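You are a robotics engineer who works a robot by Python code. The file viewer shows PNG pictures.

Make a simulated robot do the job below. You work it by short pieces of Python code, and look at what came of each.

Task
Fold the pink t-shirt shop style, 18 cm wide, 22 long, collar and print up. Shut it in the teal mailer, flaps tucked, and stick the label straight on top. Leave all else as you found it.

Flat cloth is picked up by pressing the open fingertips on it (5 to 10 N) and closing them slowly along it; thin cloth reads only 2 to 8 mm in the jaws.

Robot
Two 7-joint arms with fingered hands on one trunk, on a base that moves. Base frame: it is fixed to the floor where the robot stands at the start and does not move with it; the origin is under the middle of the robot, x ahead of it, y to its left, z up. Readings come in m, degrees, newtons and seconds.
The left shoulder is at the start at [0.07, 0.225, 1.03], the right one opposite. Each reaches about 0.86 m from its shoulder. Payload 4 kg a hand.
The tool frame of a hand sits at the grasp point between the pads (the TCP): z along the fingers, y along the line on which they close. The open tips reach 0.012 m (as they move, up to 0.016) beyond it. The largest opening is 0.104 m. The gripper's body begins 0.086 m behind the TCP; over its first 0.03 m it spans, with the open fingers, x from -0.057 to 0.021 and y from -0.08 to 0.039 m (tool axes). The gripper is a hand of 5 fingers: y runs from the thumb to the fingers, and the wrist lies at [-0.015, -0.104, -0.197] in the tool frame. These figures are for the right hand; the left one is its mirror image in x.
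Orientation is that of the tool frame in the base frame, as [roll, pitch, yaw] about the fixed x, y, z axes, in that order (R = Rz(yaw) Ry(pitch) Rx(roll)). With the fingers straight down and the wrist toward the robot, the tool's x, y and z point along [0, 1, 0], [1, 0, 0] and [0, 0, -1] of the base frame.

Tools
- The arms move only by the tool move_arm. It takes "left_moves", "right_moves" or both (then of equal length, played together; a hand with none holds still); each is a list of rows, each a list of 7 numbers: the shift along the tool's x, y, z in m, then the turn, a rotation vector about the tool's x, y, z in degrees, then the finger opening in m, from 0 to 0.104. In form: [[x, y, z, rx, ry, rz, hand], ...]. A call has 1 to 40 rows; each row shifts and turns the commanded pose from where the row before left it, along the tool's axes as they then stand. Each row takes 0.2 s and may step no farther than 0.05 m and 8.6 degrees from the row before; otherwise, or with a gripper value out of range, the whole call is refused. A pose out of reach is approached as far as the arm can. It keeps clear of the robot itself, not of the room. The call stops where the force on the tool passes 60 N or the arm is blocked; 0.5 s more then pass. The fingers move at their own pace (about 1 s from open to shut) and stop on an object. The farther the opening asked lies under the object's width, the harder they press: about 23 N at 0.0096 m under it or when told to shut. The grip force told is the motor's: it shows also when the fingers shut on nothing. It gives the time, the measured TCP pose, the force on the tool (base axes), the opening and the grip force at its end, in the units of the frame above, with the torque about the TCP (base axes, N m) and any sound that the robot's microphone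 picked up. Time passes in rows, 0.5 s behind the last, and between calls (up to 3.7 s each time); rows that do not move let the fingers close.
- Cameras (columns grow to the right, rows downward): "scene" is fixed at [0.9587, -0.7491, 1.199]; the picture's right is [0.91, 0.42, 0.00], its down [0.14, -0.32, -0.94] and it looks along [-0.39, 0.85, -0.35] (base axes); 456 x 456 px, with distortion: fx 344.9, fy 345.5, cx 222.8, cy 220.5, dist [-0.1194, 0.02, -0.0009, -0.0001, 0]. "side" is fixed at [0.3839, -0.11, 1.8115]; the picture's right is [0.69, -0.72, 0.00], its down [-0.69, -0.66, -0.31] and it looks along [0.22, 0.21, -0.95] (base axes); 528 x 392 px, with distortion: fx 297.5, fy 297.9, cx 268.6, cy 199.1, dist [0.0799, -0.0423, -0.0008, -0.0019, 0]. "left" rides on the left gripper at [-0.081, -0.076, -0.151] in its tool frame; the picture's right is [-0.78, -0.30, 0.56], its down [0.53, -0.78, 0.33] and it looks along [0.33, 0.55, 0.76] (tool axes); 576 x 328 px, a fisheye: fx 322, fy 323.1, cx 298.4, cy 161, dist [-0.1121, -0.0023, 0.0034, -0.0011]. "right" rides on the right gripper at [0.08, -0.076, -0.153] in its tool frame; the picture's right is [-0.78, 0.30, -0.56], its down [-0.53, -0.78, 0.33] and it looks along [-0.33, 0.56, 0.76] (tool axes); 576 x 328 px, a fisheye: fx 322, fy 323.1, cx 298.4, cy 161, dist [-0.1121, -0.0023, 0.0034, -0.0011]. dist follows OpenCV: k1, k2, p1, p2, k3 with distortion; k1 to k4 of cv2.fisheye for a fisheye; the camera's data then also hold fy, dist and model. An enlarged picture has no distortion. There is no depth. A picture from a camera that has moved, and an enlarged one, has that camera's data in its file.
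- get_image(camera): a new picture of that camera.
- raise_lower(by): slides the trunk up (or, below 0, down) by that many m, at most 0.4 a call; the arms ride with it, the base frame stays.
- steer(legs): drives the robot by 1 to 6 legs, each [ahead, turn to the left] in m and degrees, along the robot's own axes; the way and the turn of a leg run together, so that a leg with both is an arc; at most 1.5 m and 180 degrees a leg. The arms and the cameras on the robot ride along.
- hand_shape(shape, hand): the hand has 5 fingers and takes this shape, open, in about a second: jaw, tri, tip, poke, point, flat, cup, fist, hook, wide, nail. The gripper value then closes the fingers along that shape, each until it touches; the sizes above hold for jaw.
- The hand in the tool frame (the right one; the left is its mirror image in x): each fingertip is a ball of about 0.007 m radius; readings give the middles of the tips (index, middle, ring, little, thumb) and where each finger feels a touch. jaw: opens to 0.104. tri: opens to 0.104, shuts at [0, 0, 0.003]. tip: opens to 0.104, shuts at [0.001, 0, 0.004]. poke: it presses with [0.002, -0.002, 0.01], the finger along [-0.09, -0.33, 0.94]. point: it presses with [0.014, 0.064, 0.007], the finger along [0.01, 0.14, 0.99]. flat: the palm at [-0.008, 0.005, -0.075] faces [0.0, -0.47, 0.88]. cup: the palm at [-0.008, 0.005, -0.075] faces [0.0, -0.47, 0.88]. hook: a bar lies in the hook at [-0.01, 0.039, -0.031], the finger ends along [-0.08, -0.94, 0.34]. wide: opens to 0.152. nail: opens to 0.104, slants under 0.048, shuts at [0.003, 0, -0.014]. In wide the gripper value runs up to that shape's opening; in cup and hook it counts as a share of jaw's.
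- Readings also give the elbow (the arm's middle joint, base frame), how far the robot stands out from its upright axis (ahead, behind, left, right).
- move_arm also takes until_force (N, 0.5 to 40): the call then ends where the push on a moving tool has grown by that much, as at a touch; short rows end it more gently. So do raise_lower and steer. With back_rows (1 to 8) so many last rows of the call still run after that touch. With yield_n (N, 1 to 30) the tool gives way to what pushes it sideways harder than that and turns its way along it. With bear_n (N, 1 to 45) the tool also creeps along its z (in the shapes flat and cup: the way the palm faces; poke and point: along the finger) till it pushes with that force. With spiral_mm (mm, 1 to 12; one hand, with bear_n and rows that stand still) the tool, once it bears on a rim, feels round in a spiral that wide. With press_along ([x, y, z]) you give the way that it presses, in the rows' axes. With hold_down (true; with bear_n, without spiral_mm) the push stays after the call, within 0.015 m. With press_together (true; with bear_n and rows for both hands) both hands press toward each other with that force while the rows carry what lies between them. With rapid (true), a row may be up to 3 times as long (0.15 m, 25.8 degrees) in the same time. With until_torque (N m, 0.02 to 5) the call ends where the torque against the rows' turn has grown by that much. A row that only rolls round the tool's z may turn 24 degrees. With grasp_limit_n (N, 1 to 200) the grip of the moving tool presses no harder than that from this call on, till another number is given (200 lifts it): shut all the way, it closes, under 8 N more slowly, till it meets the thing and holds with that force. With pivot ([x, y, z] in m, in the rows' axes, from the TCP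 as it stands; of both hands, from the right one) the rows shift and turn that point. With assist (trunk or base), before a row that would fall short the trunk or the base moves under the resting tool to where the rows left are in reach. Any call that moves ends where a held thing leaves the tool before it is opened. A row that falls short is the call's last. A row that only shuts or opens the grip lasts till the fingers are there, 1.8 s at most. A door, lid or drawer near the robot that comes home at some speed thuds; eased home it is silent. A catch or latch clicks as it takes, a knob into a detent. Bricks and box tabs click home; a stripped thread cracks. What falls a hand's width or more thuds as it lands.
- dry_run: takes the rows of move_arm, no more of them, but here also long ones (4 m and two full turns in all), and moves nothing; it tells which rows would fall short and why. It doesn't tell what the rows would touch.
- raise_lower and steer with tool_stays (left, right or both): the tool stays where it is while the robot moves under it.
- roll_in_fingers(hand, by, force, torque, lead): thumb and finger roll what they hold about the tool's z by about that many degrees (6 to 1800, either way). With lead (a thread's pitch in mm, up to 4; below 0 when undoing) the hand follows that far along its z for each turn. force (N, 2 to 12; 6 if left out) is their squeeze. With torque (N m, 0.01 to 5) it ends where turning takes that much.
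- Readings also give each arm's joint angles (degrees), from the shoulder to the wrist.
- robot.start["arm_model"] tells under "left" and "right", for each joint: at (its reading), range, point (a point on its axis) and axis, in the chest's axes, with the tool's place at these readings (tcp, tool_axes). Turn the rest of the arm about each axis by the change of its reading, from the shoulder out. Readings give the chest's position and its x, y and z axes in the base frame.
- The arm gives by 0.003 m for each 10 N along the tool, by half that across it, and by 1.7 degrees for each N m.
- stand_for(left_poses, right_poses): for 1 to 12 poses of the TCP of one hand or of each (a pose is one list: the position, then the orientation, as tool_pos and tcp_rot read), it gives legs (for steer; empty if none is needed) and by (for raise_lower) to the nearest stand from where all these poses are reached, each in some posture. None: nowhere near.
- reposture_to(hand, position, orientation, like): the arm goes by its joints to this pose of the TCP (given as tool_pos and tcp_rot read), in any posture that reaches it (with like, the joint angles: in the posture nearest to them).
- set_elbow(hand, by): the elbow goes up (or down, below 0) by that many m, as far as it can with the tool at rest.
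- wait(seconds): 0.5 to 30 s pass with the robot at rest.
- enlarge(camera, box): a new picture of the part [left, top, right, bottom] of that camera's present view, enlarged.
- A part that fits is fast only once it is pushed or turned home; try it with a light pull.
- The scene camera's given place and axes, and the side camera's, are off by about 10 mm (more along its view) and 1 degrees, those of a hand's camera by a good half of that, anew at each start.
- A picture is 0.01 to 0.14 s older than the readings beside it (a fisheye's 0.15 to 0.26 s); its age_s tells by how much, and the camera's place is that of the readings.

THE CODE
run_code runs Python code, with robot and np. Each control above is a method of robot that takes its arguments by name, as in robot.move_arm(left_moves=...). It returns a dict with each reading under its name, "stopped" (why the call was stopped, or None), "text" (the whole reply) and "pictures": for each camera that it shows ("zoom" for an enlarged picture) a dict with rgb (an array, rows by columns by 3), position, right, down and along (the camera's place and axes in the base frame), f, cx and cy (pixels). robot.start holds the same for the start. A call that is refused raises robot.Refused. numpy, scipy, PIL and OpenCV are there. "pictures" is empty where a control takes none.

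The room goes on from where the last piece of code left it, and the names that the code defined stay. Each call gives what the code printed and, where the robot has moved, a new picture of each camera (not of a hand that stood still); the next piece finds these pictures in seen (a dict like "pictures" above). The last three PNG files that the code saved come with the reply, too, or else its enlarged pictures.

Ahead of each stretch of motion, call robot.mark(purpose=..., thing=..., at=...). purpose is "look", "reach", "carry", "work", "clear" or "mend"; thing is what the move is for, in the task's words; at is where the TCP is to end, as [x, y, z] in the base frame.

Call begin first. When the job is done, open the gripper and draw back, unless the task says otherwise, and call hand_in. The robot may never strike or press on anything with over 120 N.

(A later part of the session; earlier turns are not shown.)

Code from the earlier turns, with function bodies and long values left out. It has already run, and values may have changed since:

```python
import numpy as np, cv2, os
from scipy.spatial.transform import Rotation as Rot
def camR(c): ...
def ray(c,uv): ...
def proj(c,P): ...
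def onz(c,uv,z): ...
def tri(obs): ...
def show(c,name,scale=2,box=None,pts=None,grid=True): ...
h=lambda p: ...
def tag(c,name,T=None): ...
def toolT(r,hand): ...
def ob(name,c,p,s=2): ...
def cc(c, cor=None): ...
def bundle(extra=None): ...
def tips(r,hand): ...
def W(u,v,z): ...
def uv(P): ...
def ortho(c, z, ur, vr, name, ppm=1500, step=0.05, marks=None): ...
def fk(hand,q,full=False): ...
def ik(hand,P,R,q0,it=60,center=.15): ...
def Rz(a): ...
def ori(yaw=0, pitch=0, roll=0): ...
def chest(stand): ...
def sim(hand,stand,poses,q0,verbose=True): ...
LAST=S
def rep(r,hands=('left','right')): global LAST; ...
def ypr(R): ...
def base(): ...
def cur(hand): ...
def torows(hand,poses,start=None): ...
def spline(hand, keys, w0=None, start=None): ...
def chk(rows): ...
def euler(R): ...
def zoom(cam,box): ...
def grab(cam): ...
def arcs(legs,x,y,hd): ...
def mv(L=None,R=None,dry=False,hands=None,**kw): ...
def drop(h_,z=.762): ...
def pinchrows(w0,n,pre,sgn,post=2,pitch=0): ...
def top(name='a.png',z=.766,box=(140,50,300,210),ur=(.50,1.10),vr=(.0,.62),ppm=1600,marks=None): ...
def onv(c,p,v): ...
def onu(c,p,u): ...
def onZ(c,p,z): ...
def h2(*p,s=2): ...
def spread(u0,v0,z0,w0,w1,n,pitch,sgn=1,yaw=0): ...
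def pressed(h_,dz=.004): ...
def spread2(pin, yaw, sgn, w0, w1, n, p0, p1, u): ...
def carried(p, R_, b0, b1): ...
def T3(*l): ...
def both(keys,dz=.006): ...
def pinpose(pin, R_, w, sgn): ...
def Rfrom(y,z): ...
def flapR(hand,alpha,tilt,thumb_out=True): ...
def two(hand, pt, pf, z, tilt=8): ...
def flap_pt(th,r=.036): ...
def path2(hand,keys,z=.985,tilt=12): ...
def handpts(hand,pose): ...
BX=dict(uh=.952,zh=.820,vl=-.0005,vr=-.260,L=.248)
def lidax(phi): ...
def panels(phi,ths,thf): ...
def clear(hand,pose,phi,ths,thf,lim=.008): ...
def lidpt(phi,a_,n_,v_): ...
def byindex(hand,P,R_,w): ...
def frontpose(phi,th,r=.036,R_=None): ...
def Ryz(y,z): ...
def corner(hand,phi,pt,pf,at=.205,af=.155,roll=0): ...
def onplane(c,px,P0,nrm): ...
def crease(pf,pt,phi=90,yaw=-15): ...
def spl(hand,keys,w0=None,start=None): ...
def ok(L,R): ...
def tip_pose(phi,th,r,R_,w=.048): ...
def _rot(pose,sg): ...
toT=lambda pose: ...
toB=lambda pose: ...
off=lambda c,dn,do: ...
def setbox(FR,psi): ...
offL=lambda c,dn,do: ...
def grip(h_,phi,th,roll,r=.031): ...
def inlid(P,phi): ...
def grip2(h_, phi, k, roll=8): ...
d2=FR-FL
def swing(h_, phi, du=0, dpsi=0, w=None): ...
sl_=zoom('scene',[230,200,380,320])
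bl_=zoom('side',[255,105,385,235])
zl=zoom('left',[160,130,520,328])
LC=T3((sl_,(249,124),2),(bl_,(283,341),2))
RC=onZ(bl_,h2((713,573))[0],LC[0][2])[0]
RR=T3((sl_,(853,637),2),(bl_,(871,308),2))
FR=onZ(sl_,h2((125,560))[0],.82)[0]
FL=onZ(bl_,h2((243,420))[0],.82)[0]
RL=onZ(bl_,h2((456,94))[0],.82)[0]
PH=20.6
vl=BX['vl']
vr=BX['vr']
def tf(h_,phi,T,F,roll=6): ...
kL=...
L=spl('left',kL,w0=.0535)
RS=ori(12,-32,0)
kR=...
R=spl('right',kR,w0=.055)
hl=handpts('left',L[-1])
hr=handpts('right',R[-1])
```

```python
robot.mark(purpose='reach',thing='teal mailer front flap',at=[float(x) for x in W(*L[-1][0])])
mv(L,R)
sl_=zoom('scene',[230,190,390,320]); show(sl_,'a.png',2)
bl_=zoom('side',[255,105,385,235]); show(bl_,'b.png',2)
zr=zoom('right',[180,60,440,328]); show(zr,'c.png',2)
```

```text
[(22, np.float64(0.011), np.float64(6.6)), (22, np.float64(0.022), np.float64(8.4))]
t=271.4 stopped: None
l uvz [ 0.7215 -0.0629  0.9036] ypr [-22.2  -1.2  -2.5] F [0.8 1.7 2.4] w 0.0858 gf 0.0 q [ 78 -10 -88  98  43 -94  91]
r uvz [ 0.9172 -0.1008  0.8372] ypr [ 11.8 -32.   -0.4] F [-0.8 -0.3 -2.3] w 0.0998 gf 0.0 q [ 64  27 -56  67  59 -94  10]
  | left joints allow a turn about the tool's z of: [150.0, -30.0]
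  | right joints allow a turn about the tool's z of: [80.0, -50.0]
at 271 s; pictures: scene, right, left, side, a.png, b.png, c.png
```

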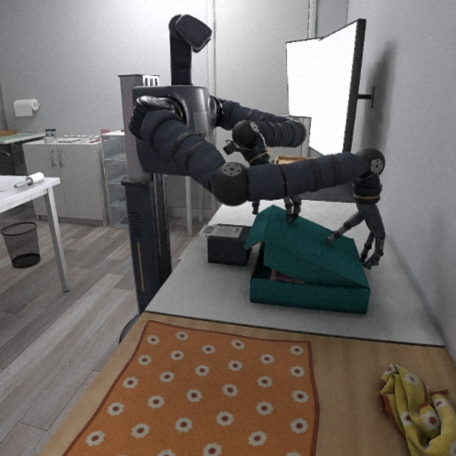

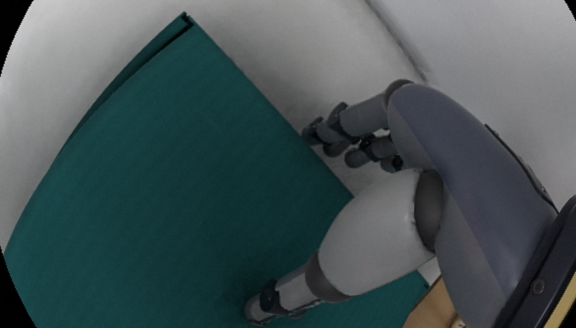

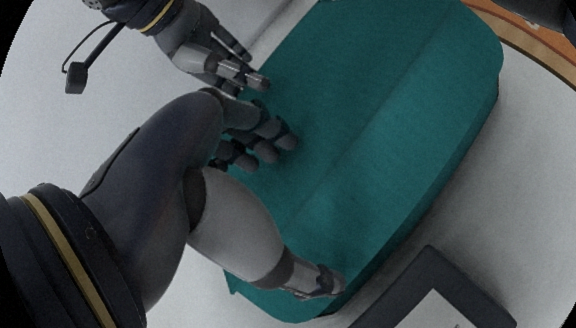

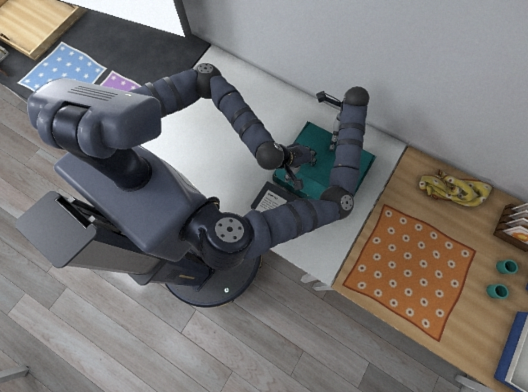

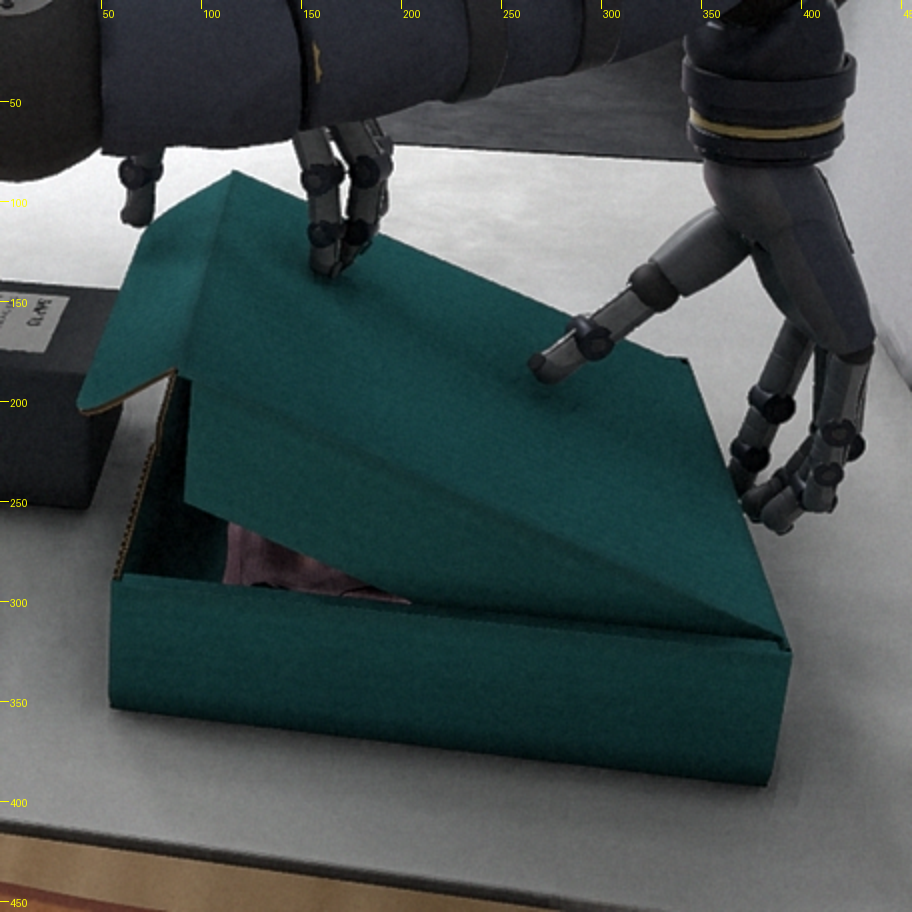

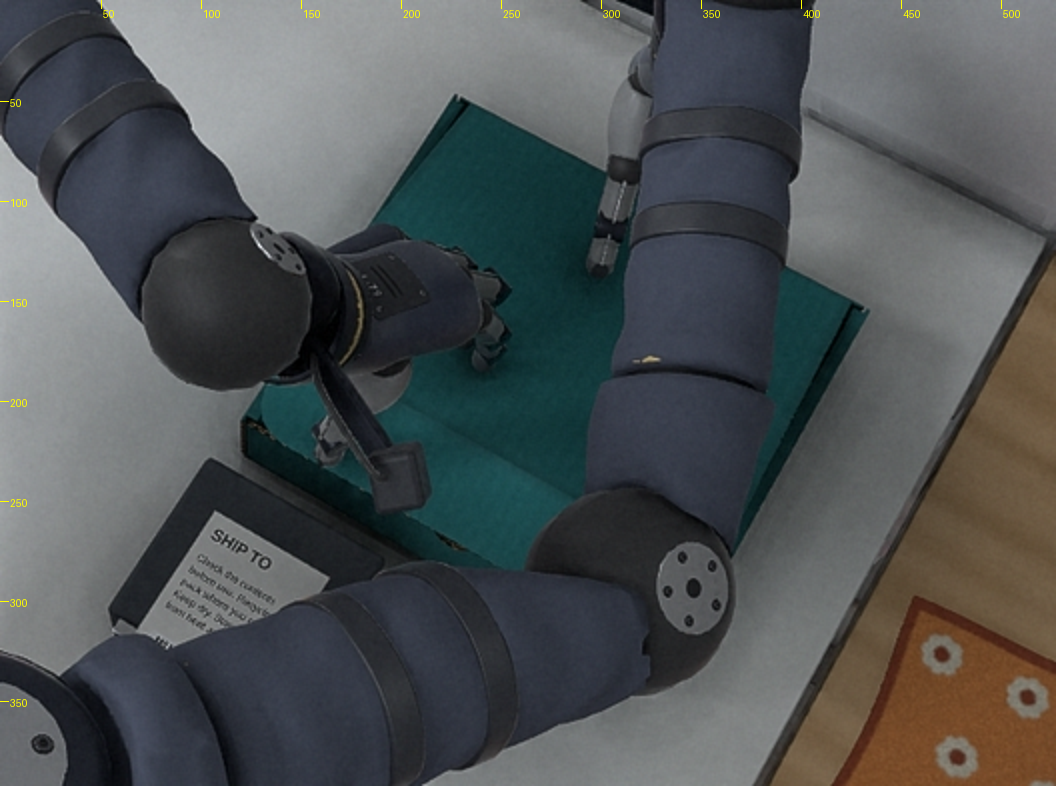

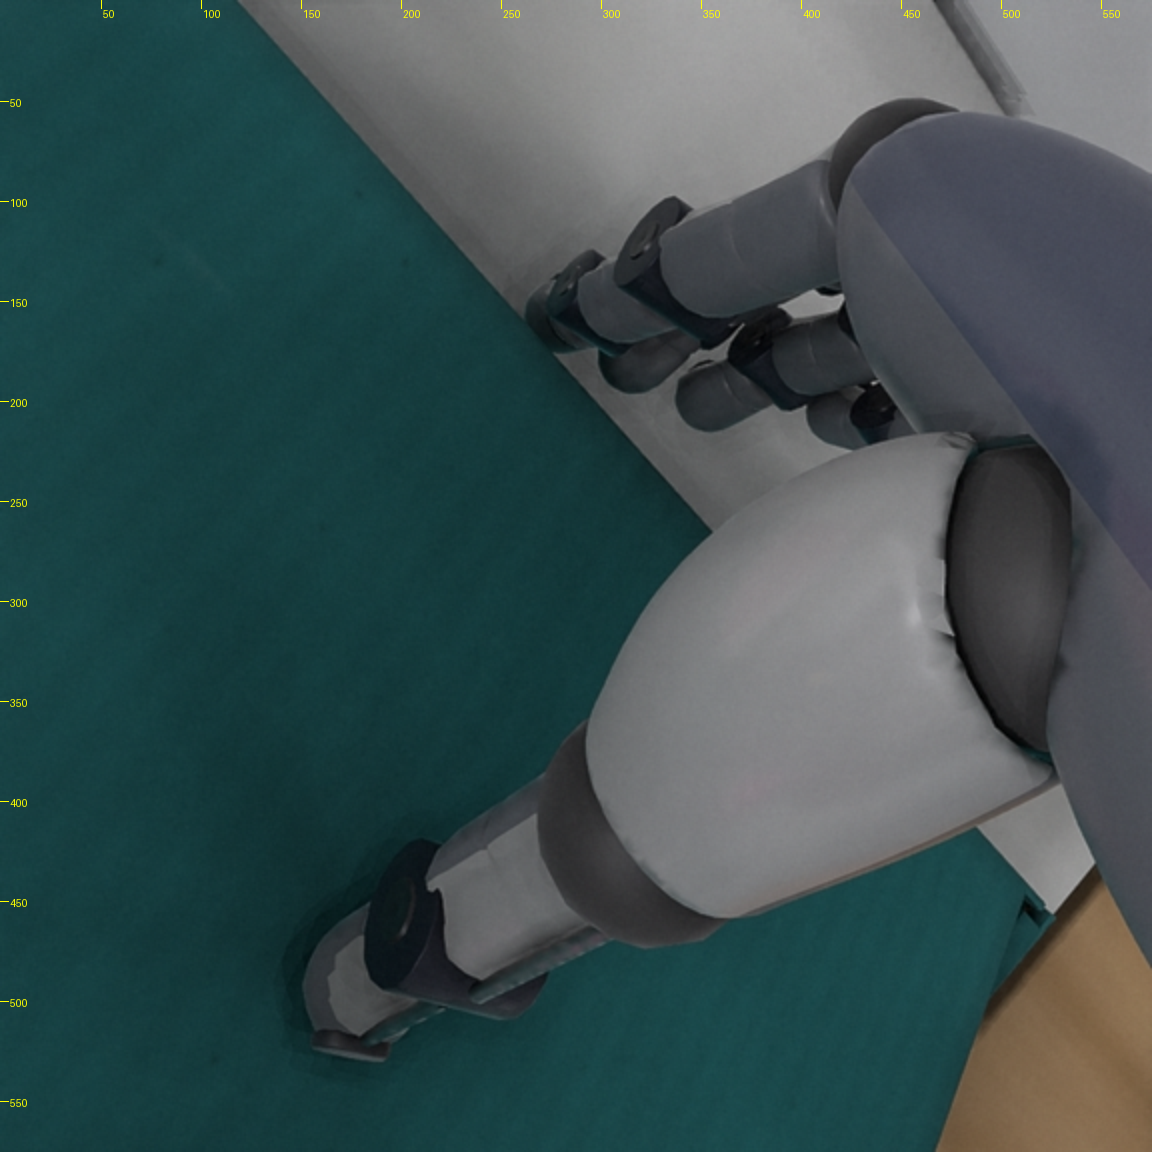

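```python
import inspect
print(BX, PH)
print(cur('left'), cur('right'))
zoom('scene',[230,190,390,320]); zoom('side',[255,105,385,235])
```

```text
{'uh': 0.948, 'zh': 0.82, 'vl': 0.013700000000000004, 'vr': -0.24530000000000002, 'L': 0.249, 'psi': 0.9} 20.6
(array([ 0.7215, -0.0629,  0.9036]), array([[ 0.1803,  0.9832, -0.0285],
       [ 0.9826, -0.1814, -0.0391],
       [-0.0436, -0.0209, -0.9988]])) (array([ 0.9172, -0.1008,  0.8372]), array([[-0.4019,  0.7776, -0.4834],
       [ 0.9157,  0.3383, -0.2171],
       [-0.0052, -0.5299, -0.848 ]]))
at 271 s; pictures: 450_zoom.png, 451_zoom.png
```

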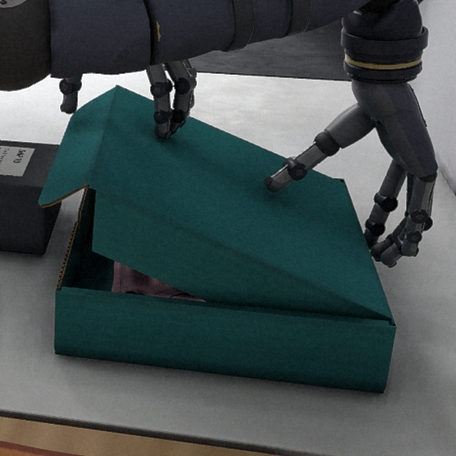

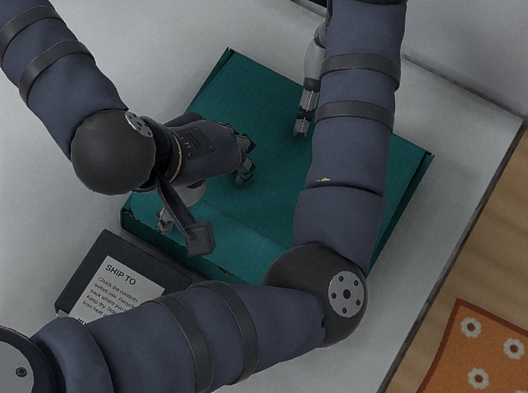

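```python
B1=dict(BX); vl=BX['vl']; vr=BX['vr']; L_=BX['L']
print(inlid(uv(np.array(tips(LAST,'left')[4])),20.6), [inlid(uv(np.array(t)),20.6) for t in tips(LAST,'left')[:4]])
def key(th,phi,r=.034,du=0,Fa=.196,Fn=.011):
    BX.update(B1); BX['uh']+=du
    n_,a_=flap_pt(th,r)
    q=tf('left',phi,T=(L_+a_,n_,vl-.053),F=(Fa,Fn,vl-.093)); BX.update(B1); return q
for th,phi,du in ((52,20.6,0),(62,20.3,0),(75,19.8,.001),(90,19,.003),(104,18,.004)):
    q=key(th,phi,du=du); BX['uh']+=du
    print(th,q[0].round(4),np.round(ypr(q[1]),1),round(q[2],4),clear('left',toB(q),phi,90,th,.004)); BX.update(B1)
ks=[(2,*key(62,20.3)),(4,*key(75,19.8,du=.001)),(6,*key(90,19,du=.003)),(9,*key(104,18,du=.004))]
Ls=spl('left',ks)
print([round(x[2],4) for x in Ls]); print(ok(Ls,None))
```

```text
[ 0.2839 -0.0199 -0.0535 -0.2055] [array([ 0.1978,  0.0101, -0.0979, -0.1611]), array([ 0.1911,  0.0125, -0.0824, -0.1766]), array([ 0.1856,  0.0165, -0.0675, -0.1915]), array([ 0.1832,  0.0336, -0.0541, -0.2049])]
52 [ 0.7237 -0.0627  0.9018] [-23.6   0.5  -2.9] 0.0824 ['index[0]-lid 1', 'middle[0]-lid 3', 'thumb[0]-front 1']
62 [ 0.7242 -0.0626  0.8978] [-24.2   4.3  -3.2] 0.0807 ['index[0]-lid 1', 'middle[0]-lid 3', 'thumb[0]-front 1']
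75 [ 0.7265 -0.0624  0.8924] [-25.3   9.2  -3.6] 0.0777 ['index[0]-lid 1', 'middle[0]-lid 3', 'thumb[0]-front 1']
90 [ 0.7307 -0.0622  0.8861] [-27.4  14.6  -4.4] 0.0731 ['index[0]-lid 1', 'middle[0]-lid 3', 'thumb[0]-front 1']
104 [ 0.7343 -0.062   0.8802] [-30.3  19.5  -5.2] 0.068 ['index[0]-lid 1', 'middle[0]-lid 3', 'thumb[0]-front 1']
[0.0833, 0.0807, 0.0792, 0.0777, 0.0754, 0.0731, 0.0714, 0.0697, 0.068]
[(9, np.float64(0.004), np.float64(3.1))]
every row is in reach
left fingertips at the last pose, as now bent (base frame): [[0.776, 0.066, 0.893], [0.782, 0.082, 0.892], [0.788, 0.098, 0.894], [0.789, 0.115, 0.909], [0.687, 0.103, 0.861]]
True
at 271 s; pictures: scene, side
```

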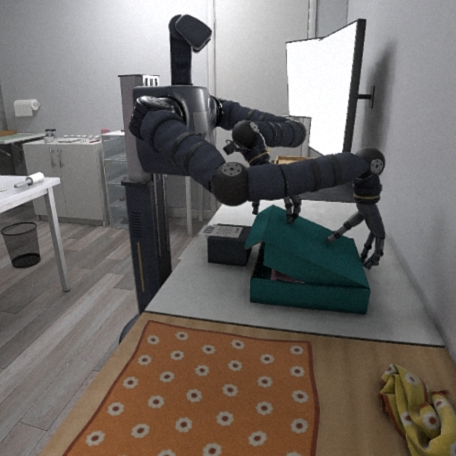

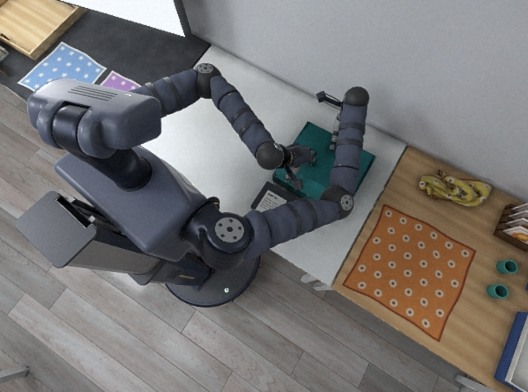

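```python
from scipy.optimize import brentq
def keyw(th,phi,r=.034,du=0,Fn=.0105,w=.086):
    Fa=brentq(lambda x:key(th,phi,r,du,x,Fn)[2]-w,.12,.23); q=key(th,phi,r,du,Fa,Fn); return (q[0],q[1],w)
ks=[(2,*keyw(62,20.3)),(4,*keyw(75,19.8,du=.001)),(6,*keyw(90,19,du=.003)),(9,*keyw(104,18,du=.004))]
Ls=spl('left',ks,w0=.086)
print(ks[-1][1],ypr(ks[-1][2]))
if ok(Ls,None):
    robot.mark(purpose='work',thing='front flap of the teal mailer',at=list(W(*ks[-1][1])))
    r=mv(Ls,None,hands=('left','right'))
    zoom('scene',[230,190,390,320]); zoom('side',[255,105,385,235])
```

```text
[ 0.7463 -0.0622  0.8762] [-23.1505  11.0402  -2.1497]
[(9, np.float64(0.005), np.float64(1.9))]
every row is in reach
left fingertips at the last pose, as now bent (base frame): [[0.791, 0.074, 0.882], [0.796, 0.09, 0.881], [0.799, 0.107, 0.884], [0.8, 0.123, 0.9], [0.695, 0.1, 0.864]]
[(9, np.float64(0.005), np.float64(1.9))]
t=273.7 stopped: None
l uvz [ 0.7449 -0.0627  0.8769] ypr [-23.2  10.5  -2.1] F [-3.5  2.2  2.6] w 0.0854 gf 0.0 q [ 71  -8 -92 101  24 -93  90]
r uvz [ 0.9176 -0.1013  0.8378] ypr [ 11.7 -31.8  -0.4] F [ 1.2 -1.6 -1.3] w 0.1005 gf 0.1 q [ 64  27 -56  67  59 -94  10]
  | left_touch: [-, -, -, -, [0.0021, -0.0484, 0.0057]]
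  | right_touch: [[0.0074, 0.0537, 0.0062], -, -, -, -]
  | left joints allow a turn about the tool's z of: [160.0, -30.0]
at 274 s; pictures: scene, left, side, 456_zoom.png, 457_zoom.png
```

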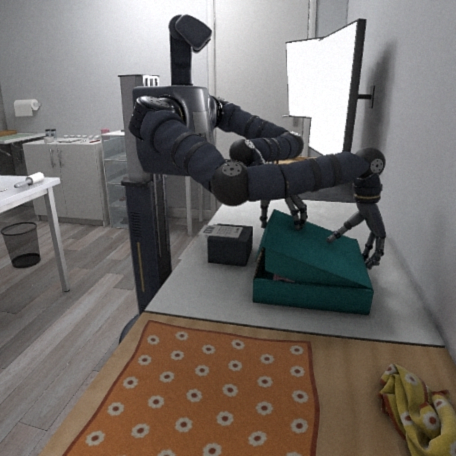

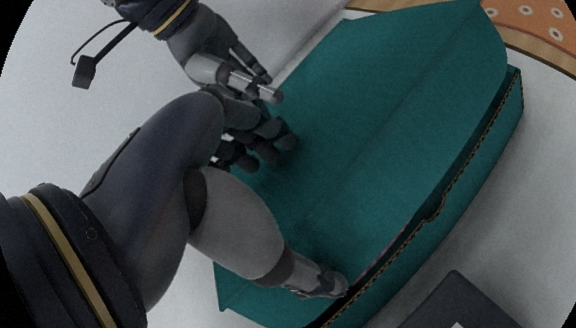

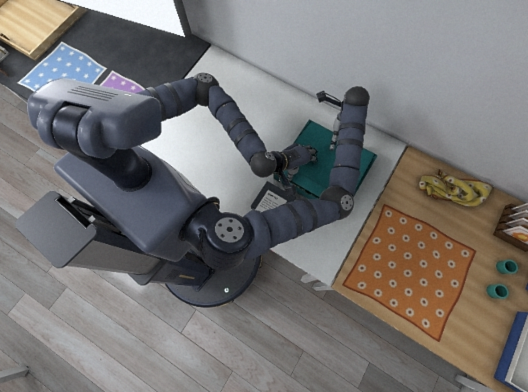

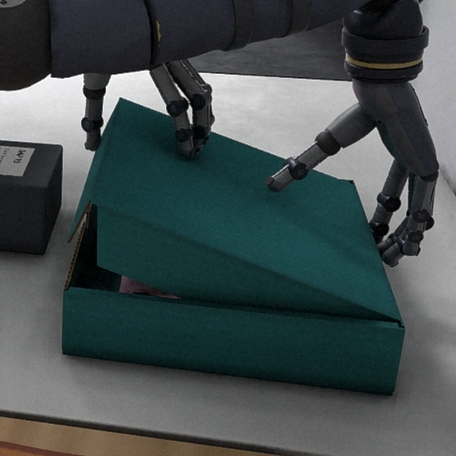

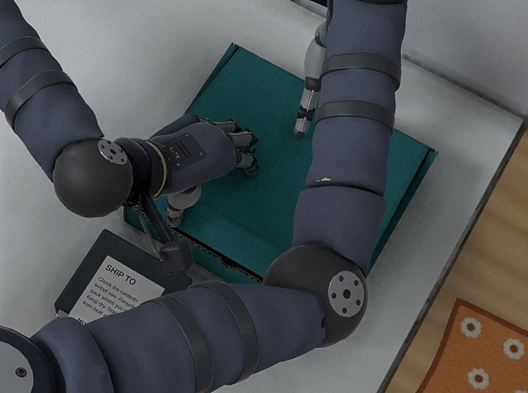

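```python
cs=zoom('scene',[240,200,320,310]); show(cs,'a.png',2)
cl=grab('left'); show(cl,'b.png',2)
cd=zoom('side',[262,150,342,215]); show(cd,'c.png',2)
```

```text
at 274 s; pictures: a.png, b.png, c.png
```

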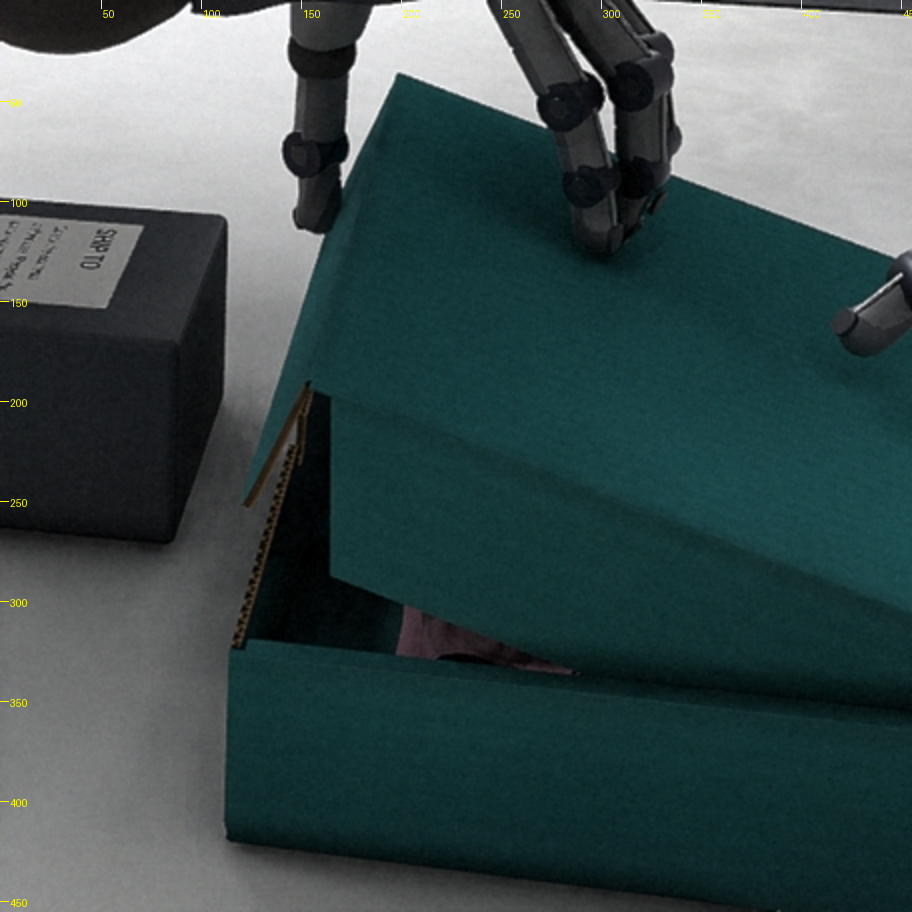

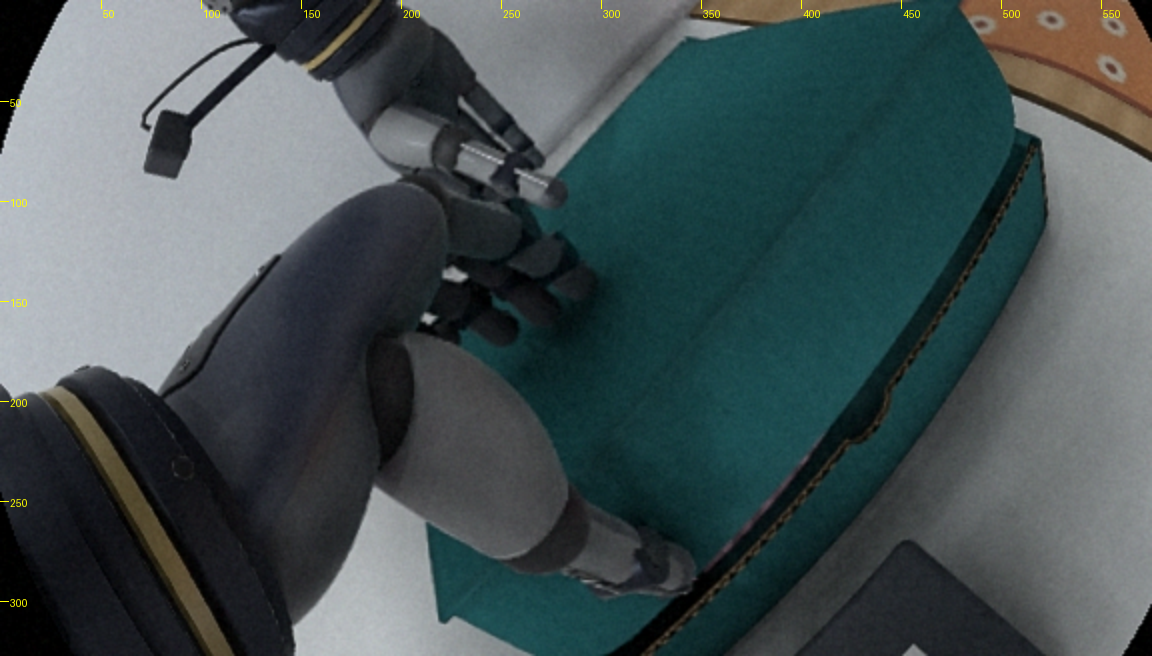

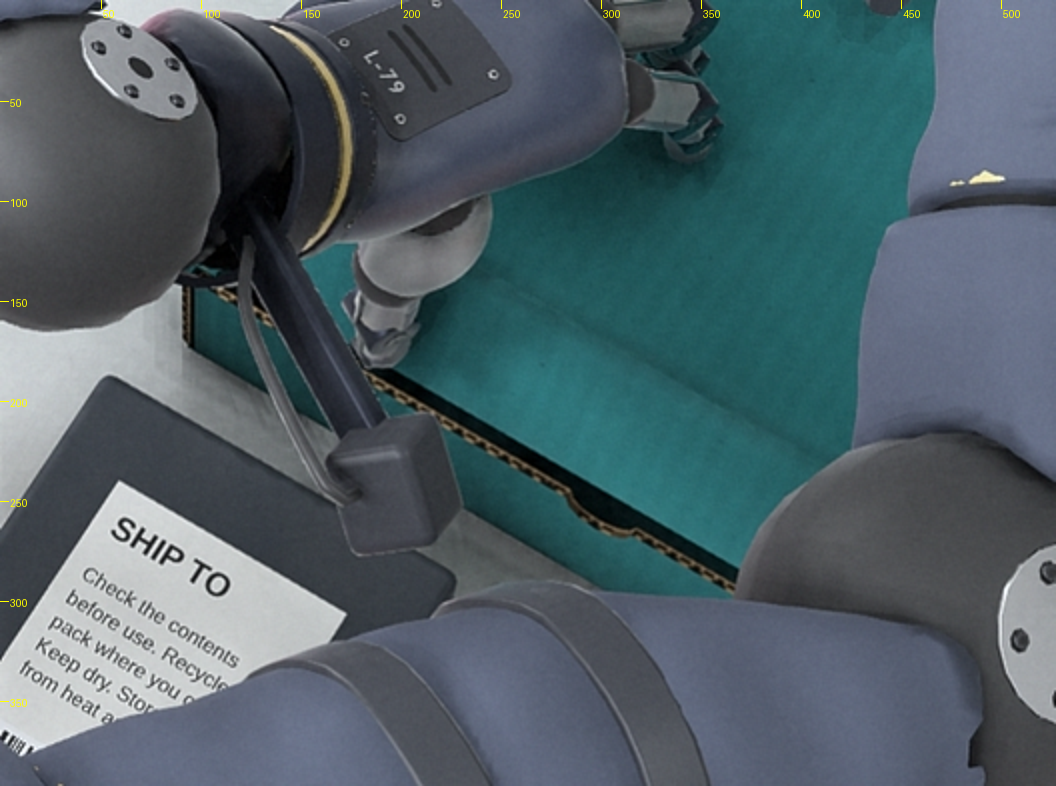

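```python
def onV(c,px,v,s=2):
    p=h2(px,s=s)[0]; A=onZ(c,p,0.7); B=onZ(c,p,0.9); t=(v-A[1])/(B[1]-A[1]); return (A+t*(B-A)).round(4)
print('front top right',onZ(cs,h2((232,650))[0],.82),'bottom',onZ(cs,h2((228,838))[0],.76))
for nm,px,v in (('crease R',(310,385),-.247),('flap tip R',(247,505),-.235),('crease L',(400,73),.012),('side flap tip',(331,574),-.247)):
    print(nm,onV(cs,px,v))
print('tri crease R',T3((cs,(310,385),2),(cl,(962,0),2)))
print('tri crease L',T3((cs,(400,73),2),(cl,(441,622),2)))
print('tri front top R',T3((cs,(232,650),2),(cl,(1038,140),2)))
for px in [(700,590),(840,445),(950,290),(1038,140)]: print('wall L cam',onZ(cl,h2(px)[0],.82))
for px in [(190,285),(400,392),(560,488),(730,582)]: print('wall side cam',onZ(cd,h2(px)[0],.82))
# flap's free edge: intersect planes from the two cameras
def plane(c,p1,p2):
    A=onZ(c,h2(p1)[0],.7);B=onZ(c,h2(p1)[0],.9);C=onZ(c,h2(p2)[0],.9); n=np.cross(B-A,C-A); n/=np.linalg.norm(n); return n,n@A
n1,d1=plane(cl,(700,570),(985,190)); n2,d2=plane(cs,(247,495),(325,235)); n3,d3=plane(cd,(400,372),(735,566))
for v in (-.04,-.13,-.22):
    print(v,np.linalg.solve(np.array([n1,n2,[0,1,0]]),[d1,d2,v]).round(4),np.linalg.solve(np.array([n3,n2,[0,1,0]]),[d3,d2,v]).round(4))
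print([uv(np.array(t)).round(4) for t in tips(LAST,'left')]); print([uv(np.array(t)).round(4) for t in tips(LAST,'right')])
```

```text
front top right [[ 0.7    -0.2573  0.82  ]] bottom [[ 0.7002 -0.2558  0.76  ]]
Traceback (most recent call last):
  File "code142", line 6, in <module>
    print(nm,onV(cs,px,v))
             ~~~^^^^^^^^^
  File "code142", line 3, in onV
    p=h2(px,s=s)[0]; A=onZ(c,p,0.7); B=onZ(c,p,0.9); t=(v-A[1])/(B[1]-A[1]); return (A+t*(B-A)).round(4)
                                                          ~^^^
IndexError: index 1 is out of bounds for axis 0 with size 1
at 274 s; pictures: none, as the robot has not moved
```

```python
oz=lambda c,px,z,s=2:np.ravel(onZ(c,h2(px,s=s)[0],z))
def onV(c,px,v,s=2):
    A=oz(c,px,.7,s); B=oz(c,px,.9,s); t=(v-A[1])/(B[1]-A[1]); return (A+t*(B-A)).round(4)
for nm,px,v in (('crease R',(310,385),-.247),('flap tip R',(247,505),-.235),('crease L',(400,73),.012),('side flap tip',(331,574),-.247)):
    print(nm,onV(cs,px,v))
print('tri crease L',T3((cs,(400,73),2),(cl,(441,622),2)))
print('tri front top R',T3((cs,(232,650),2),(cl,(1038,140),2)))
for px in [(700,590),(840,445),(950,290),(1038,140)]: print('wall L cam',oz(cl,px,.82))
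for px in [(190,285),(400,392),(560,488),(730,582)]: print('wall side cam',oz(cd,px,.82))
def plane(c,p1,p2):
    A=oz(c,p1,.7);B=oz(c,p1,.9);C=oz(c,p2,.9); n=np.cross(B-A,C-A); n/=np.linalg.norm(n); return n,n@A
n1,d1=plane(cl,(700,570),(985,190)); n2,d2=plane(cs,(247,495),(325,235)); n3,d3=plane(cd,(400,372),(735,566))
for v in (-.04,-.13,-.22):
    print(v,np.linalg.solve(np.array([n1,n2,[0,1,0]]),[d1,d2,v]).round(4),np.linalg.solve(np.array([n3,n2,[0,1,0]]),[d3,d2,v]).round(4))
print([uv(np.array(t)).round(4) for t in tips(LAST,'left')]); print([uv(np.array(t)).round(4) for t in tips(LAST,'right')])
```

```text
crease R [ 0.7172 -0.247   0.8952]
flap tip R [ 0.7001 -0.235   0.8523]
crease L [0.7179 0.012  0.897 ]
side flap tip [ 0.7247 -0.247   0.8404]
tri crease L (array([0.7177, 0.0119, 0.8968]), array([0.0003, 0.0003]))
tri front top R (array([ 0.7004, -0.2572,  0.8201]), array([0.0004, 0.0004]))
wall L cam [ 0.7062 -0.0345  0.82  ]
wall L cam [ 0.7033 -0.1031  0.82  ]
wall L cam [ 0.7036 -0.1719  0.82  ]
wall L cam [ 0.7009 -0.2573  0.82  ]
wall side cam [0.6982 0.0223 0.82  ]
wall side cam [ 0.7019 -0.0478  0.82  ]
wall side cam [ 0.7008 -0.1025  0.82  ]
wall side cam [ 0.7018 -0.1584  0.82  ]
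-0.04 [ 0.6976 -0.04    0.8483] [ 0.6975 -0.04    0.8476]
-0.13 [ 0.698  -0.13    0.8485] [ 0.6975 -0.13    0.8464]
-0.22 [ 0.6984 -0.22    0.8487] [ 0.6976 -0.22    0.8451]
[array([ 0.7887, -0.0876,  0.8826]), array([ 0.7952, -0.072 ,  0.8814]), array([ 0.8016, -0.0565,  0.8839]), array([ 0.8039, -0.0416,  0.8994]), array([ 0.6972, -0.0424,  0.8658])]
[array([ 0.9634, -0.0852,  0.8048]), array([ 0.9652, -0.1027,  0.8045]), array([ 0.9715, -0.1193,  0.8082]), array([ 0.9831, -0.1314,  0.8244]), array([ 0.868 , -0.1111,  0.8667])]
at 274 s; pictures: none, as the robot has not moved
```

```python
BX.update(uh=.955,psi=.6); B1=dict(BX); PH=17.8
def keyT(phi,ut,zt,Fn=.009,w=.086):
    a,n=lidax(phi); d=np.array([ut-BX['uh'],0,zt-BX['zh']]); T=(d@a,d@n,vl-.053)
    f=lambda x:tf('left',phi,T=T,F=(x,Fn,vl-.093))
    Fa=brentq(lambda x:f(x)[2]-w,.10,.22); q=f(Fa); return (q[0],q[1],w)
print(keyT(17.8,.7028,.8637)[0],ypr(keyT(17.8,.7028,.8637)[1]))
ks=[(3,*keyT(16.3,.7095,.859)),(7,*keyT(13.4,.7115,.848))]
Ls=spl('left',ks,w0=.086); print(ks[-1][1],ypr(ks[-1][2]))
if ok(Ls,None):
    robot.mark(purpose='work',thing='front flap of the teal mailer',at=list(W(*ks[-1][1])))
    r=mv(Ls,None,hands=('left','right'))
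    cs=zoom('scene',[240,200,320,310]); show(cs,'a.png',2)
    cl=grab('left'); show(cl,'b.png',2)
    print([uv(np.array(t)).round(4) for t in tips(LAST,'left')]); print([uv(np.array(t)).round(4) for t in tips(LAST,'right')])
```

```text
[ 0.7467 -0.0612  0.8756] [-23.3876  10.2901  -1.9764]
[ 0.7554 -0.0612  0.8599] [-23.3867  10.2796   0.1491]
[(7, np.float64(0.005), np.float64(0.8))]
every row is in reach
left fingertips at the last pose, as now bent (base frame): [[0.801, 0.077, 0.864], [0.805, 0.094, 0.865], [0.808, 0.111, 0.868], [0.807, 0.125, 0.883], [0.704, 0.104, 0.847]]
[(7, np.float64(0.005), np.float64(0.8))]
t=275.9 stopped: None
l uvz [ 0.7542 -0.0614  0.8625] ypr [-23.8  11.2  -0.1] F [-7.4  4.6  7.8] w 0.087 gf 0.0 q [ 71  -8 -94  98  23 -92  89]
r uvz [ 0.9188 -0.1011  0.838 ] ypr [ 11.5 -31.5  -0.4] F [ 5.9 -0.7 -3.3] w 0.1018 gf 0.1 q [ 64  27 -56  67  59 -94  10]
  | left_touch: [[-0.0069, 0.0475, 0.008], [0.006, 0.0518, 0.0123], -, -, [0.0015, -0.0478, 0.0036]]
  | right_touch: [[0.0069, 0.0546, 0.0048], [-0.0101, 0.0523, 0.0069], -, -, -]
  | left joints allow a turn about the tool's z of: [150.0, -30.0]
[array([ 0.7978, -0.0866,  0.8687]), array([ 0.8044, -0.0711,  0.8681]), array([ 0.8108, -0.0557,  0.8711]), array([ 0.8128, -0.0412,  0.887 ]), array([ 0.7073, -0.0417,  0.8494])]
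[array([ 0.9653, -0.085 ,  0.8045]), array([ 0.9665, -0.1026,  0.8049]), array([ 0.9727, -0.1193,  0.8086]), array([ 0.9843, -0.1314,  0.8249]), array([ 0.869 , -0.1108,  0.8666])]
at 276 s; pictures: scene, left, side, a.png, b.png
```

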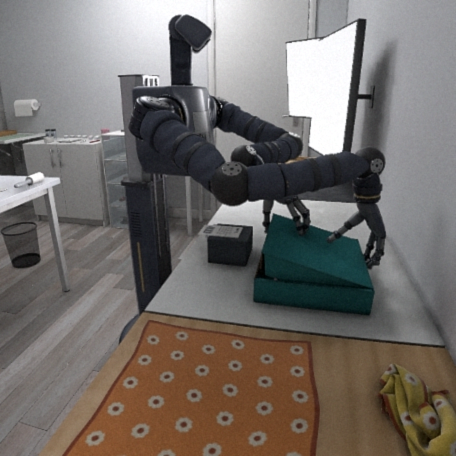

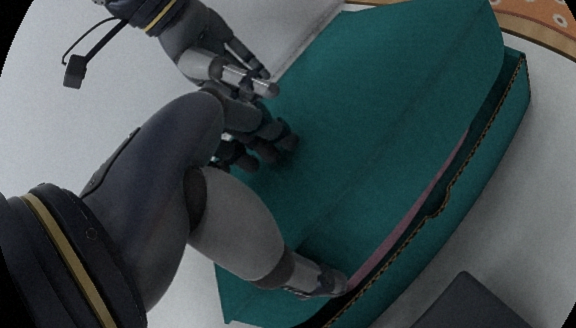

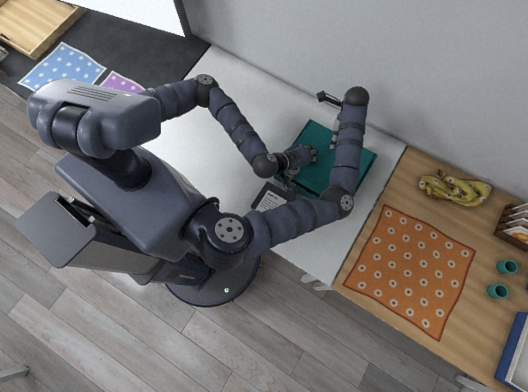

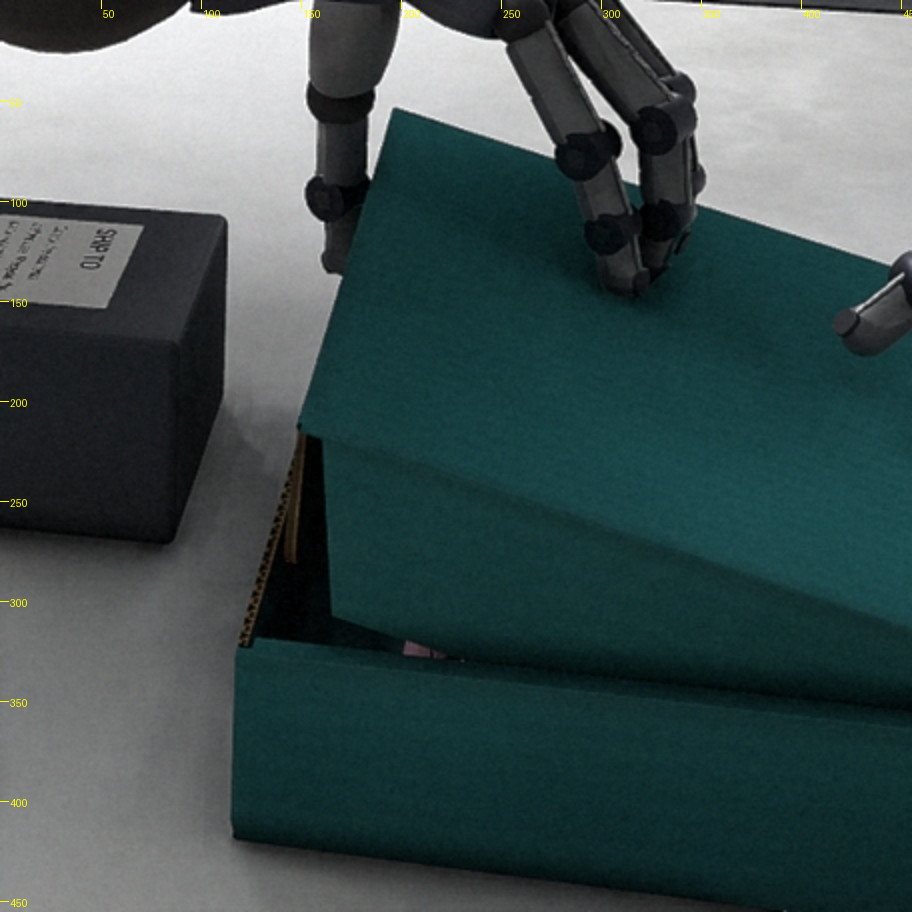

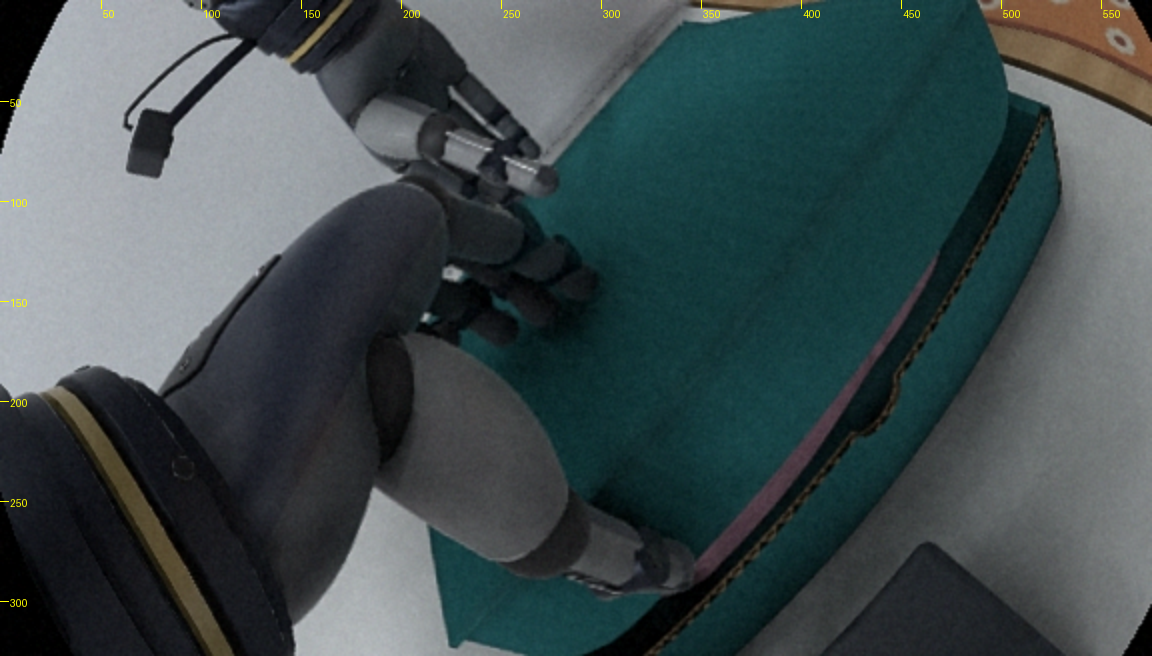

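```python
print('front top right',oz(cs,(240,648),.82),'bottom',oz(cs,(234,837),.76))
for nm,px,v in (('crease R',(300,428),-.247),('flap tip R outer',(286,562),-.235),('crease L',(395,108),.012),('side flap tip',(333,615),-.247)):
    print(nm,onV(cs,px,v))
print('tri crease L',T3((cs,(395,108),2),(cl,(451,646),2)))
cd=zoom('side',[262,150,342,215]); show(cd,'c.png',2)
cb=zoom('scene',[310,230,390,320]); show(cb,'a.png',2)
for px in [(740,560),(855,435),(950,290),(1045,112)]: print('wall L cam',oz(cl,px,.82))
for z in (.83,.835): print([oz(cl,px,z).round(4) for px in [(700,558),(830,410),(940,250),(1000,135)]])
```

```text
front top right [ 0.702  -0.2558  0.82  ] bottom [ 0.7017 -0.255   0.76  ]
crease R [ 0.715  -0.247   0.8825]
flap tip R outer [ 0.7113 -0.235   0.8362]
crease L [0.7167 0.012  0.8842]
side flap tip [ 0.7257 -0.247   0.8281]
tri crease L (array([0.7166, 0.0123, 0.8839]), array([0.0002, 0.0002]))
wall L cam [ 0.7061 -0.0525  0.82  ]
wall L cam [ 0.7034 -0.1047  0.82  ]
wall L cam [ 0.7048 -0.1617  0.82  ]
wall L cam [ 0.7032 -0.2537  0.82  ]
[array([ 0.7121, -0.0459,  0.83  ]), array([ 0.7109, -0.1052,  0.83  ]), array([ 0.711 , -0.1684,  0.83  ]), array([ 0.7125, -0.224 ,  0.83  ])]
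[array([ 0.7093, -0.0472,  0.835 ]), array([ 0.7082, -0.1047,  0.835 ]), array([ 0.7082, -0.166 ,  0.835 ]), array([ 0.7097, -0.2199,  0.835 ])]
at 276 s; pictures: c.png, a.png
```

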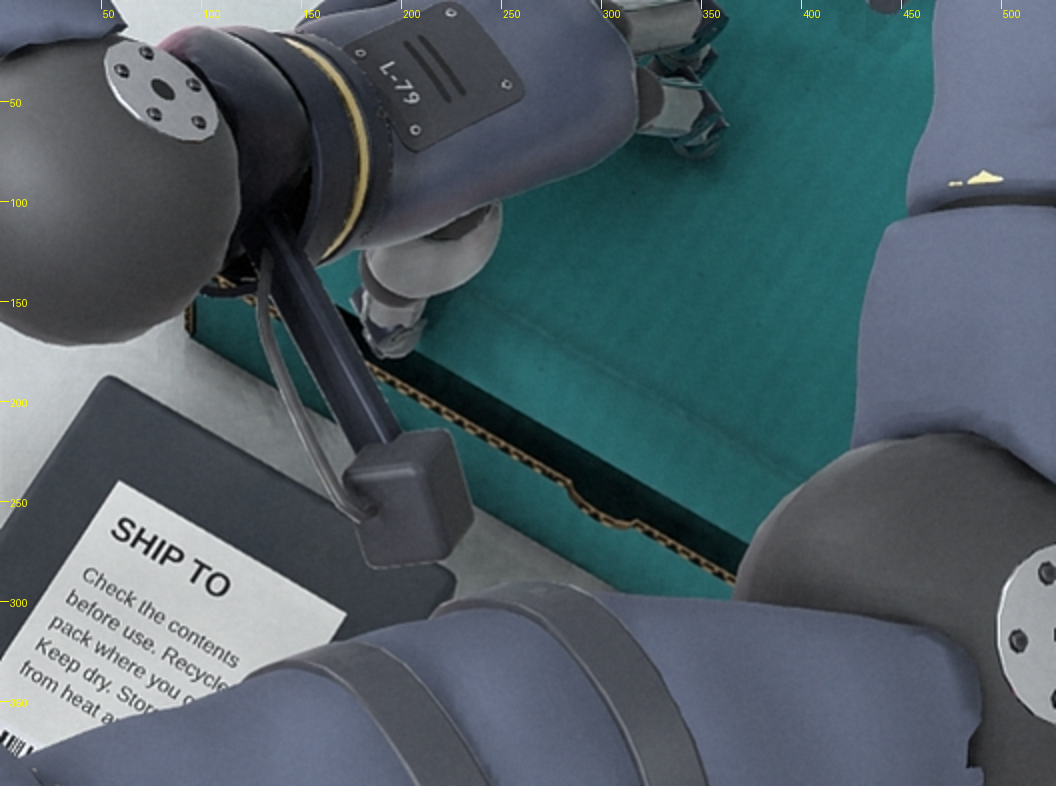

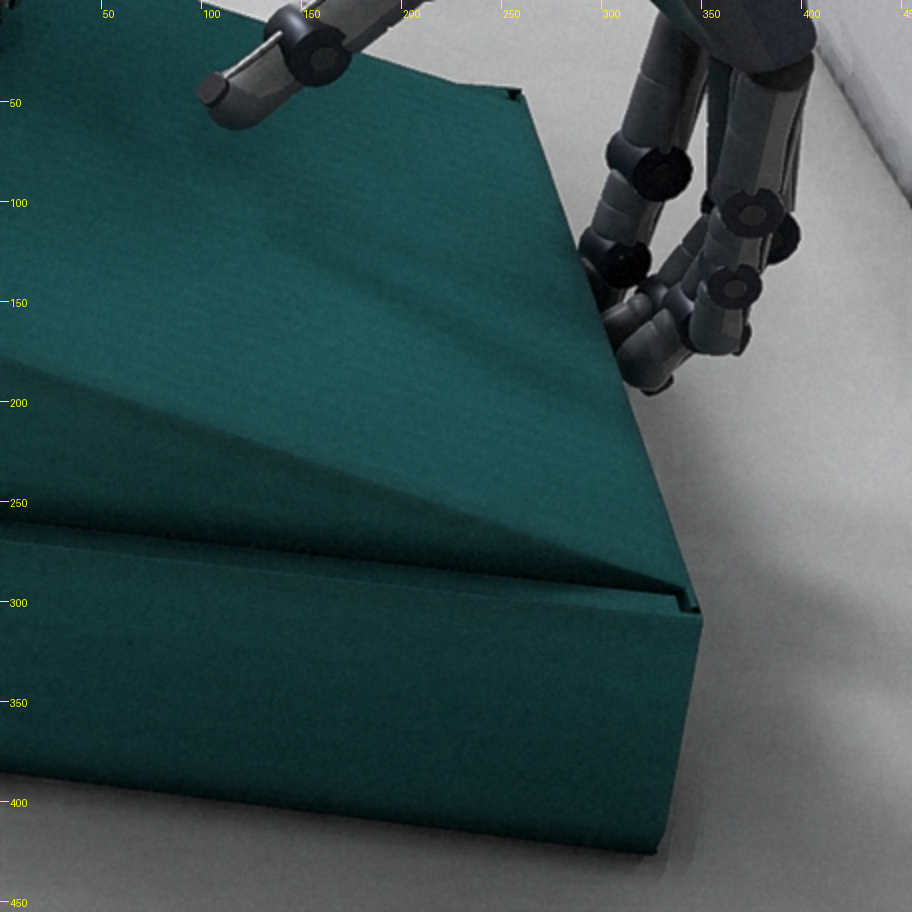

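```python
BX.update(uh=.9567,psi=.3); B1=dict(BX); PH=14.7
ks=[(6,*keyT(8.0,.7095,.8285,Fn=.0075))]
Ls=spl('left',ks,w0=.086,start=(np.array([.7554,-.0612,.8599]),ori(-23.4,10.3,.15))); print(ks[-1][1],ypr(ks[-1][2]))
rows=torows('left',Ls,start=(np.array([.7554,-.0612,.8599]),ori(-23.4,10.3,.15)))
print(np.round(rows,4))
r=robot.dry_run(left_moves=rows); print(r['text'])
```

```text
[ 0.7531 -0.0602  0.8421] [-23.8661  12.2905   2.5334]
[[-0.     -0.0009  0.0029 -0.3335  0.382   0.0684  0.086 ]
 [-0.     -0.001   0.0028 -0.3335  0.382   0.0684  0.086 ]
 [-0.     -0.001   0.0028 -0.3335  0.382   0.0684  0.086 ]
 [-0.0001 -0.001   0.0028 -0.3335  0.382   0.0684  0.086 ]
 [-0.0001 -0.001   0.0028 -0.3335  0.382   0.0684  0.086 ]
 [-0.0001 -0.001   0.0028 -0.3335  0.382   0.0684  0.086 ]]
every row is in reach
left fingertips at the last pose, as now bent (base frame): [[0.799, 0.078, 0.847], [0.802, 0.094, 0.849], [0.805, 0.111, 0.853], [0.803, 0.125, 0.869], [0.703, 0.105, 0.827]]
at 276 s; pictures: scene, side
```

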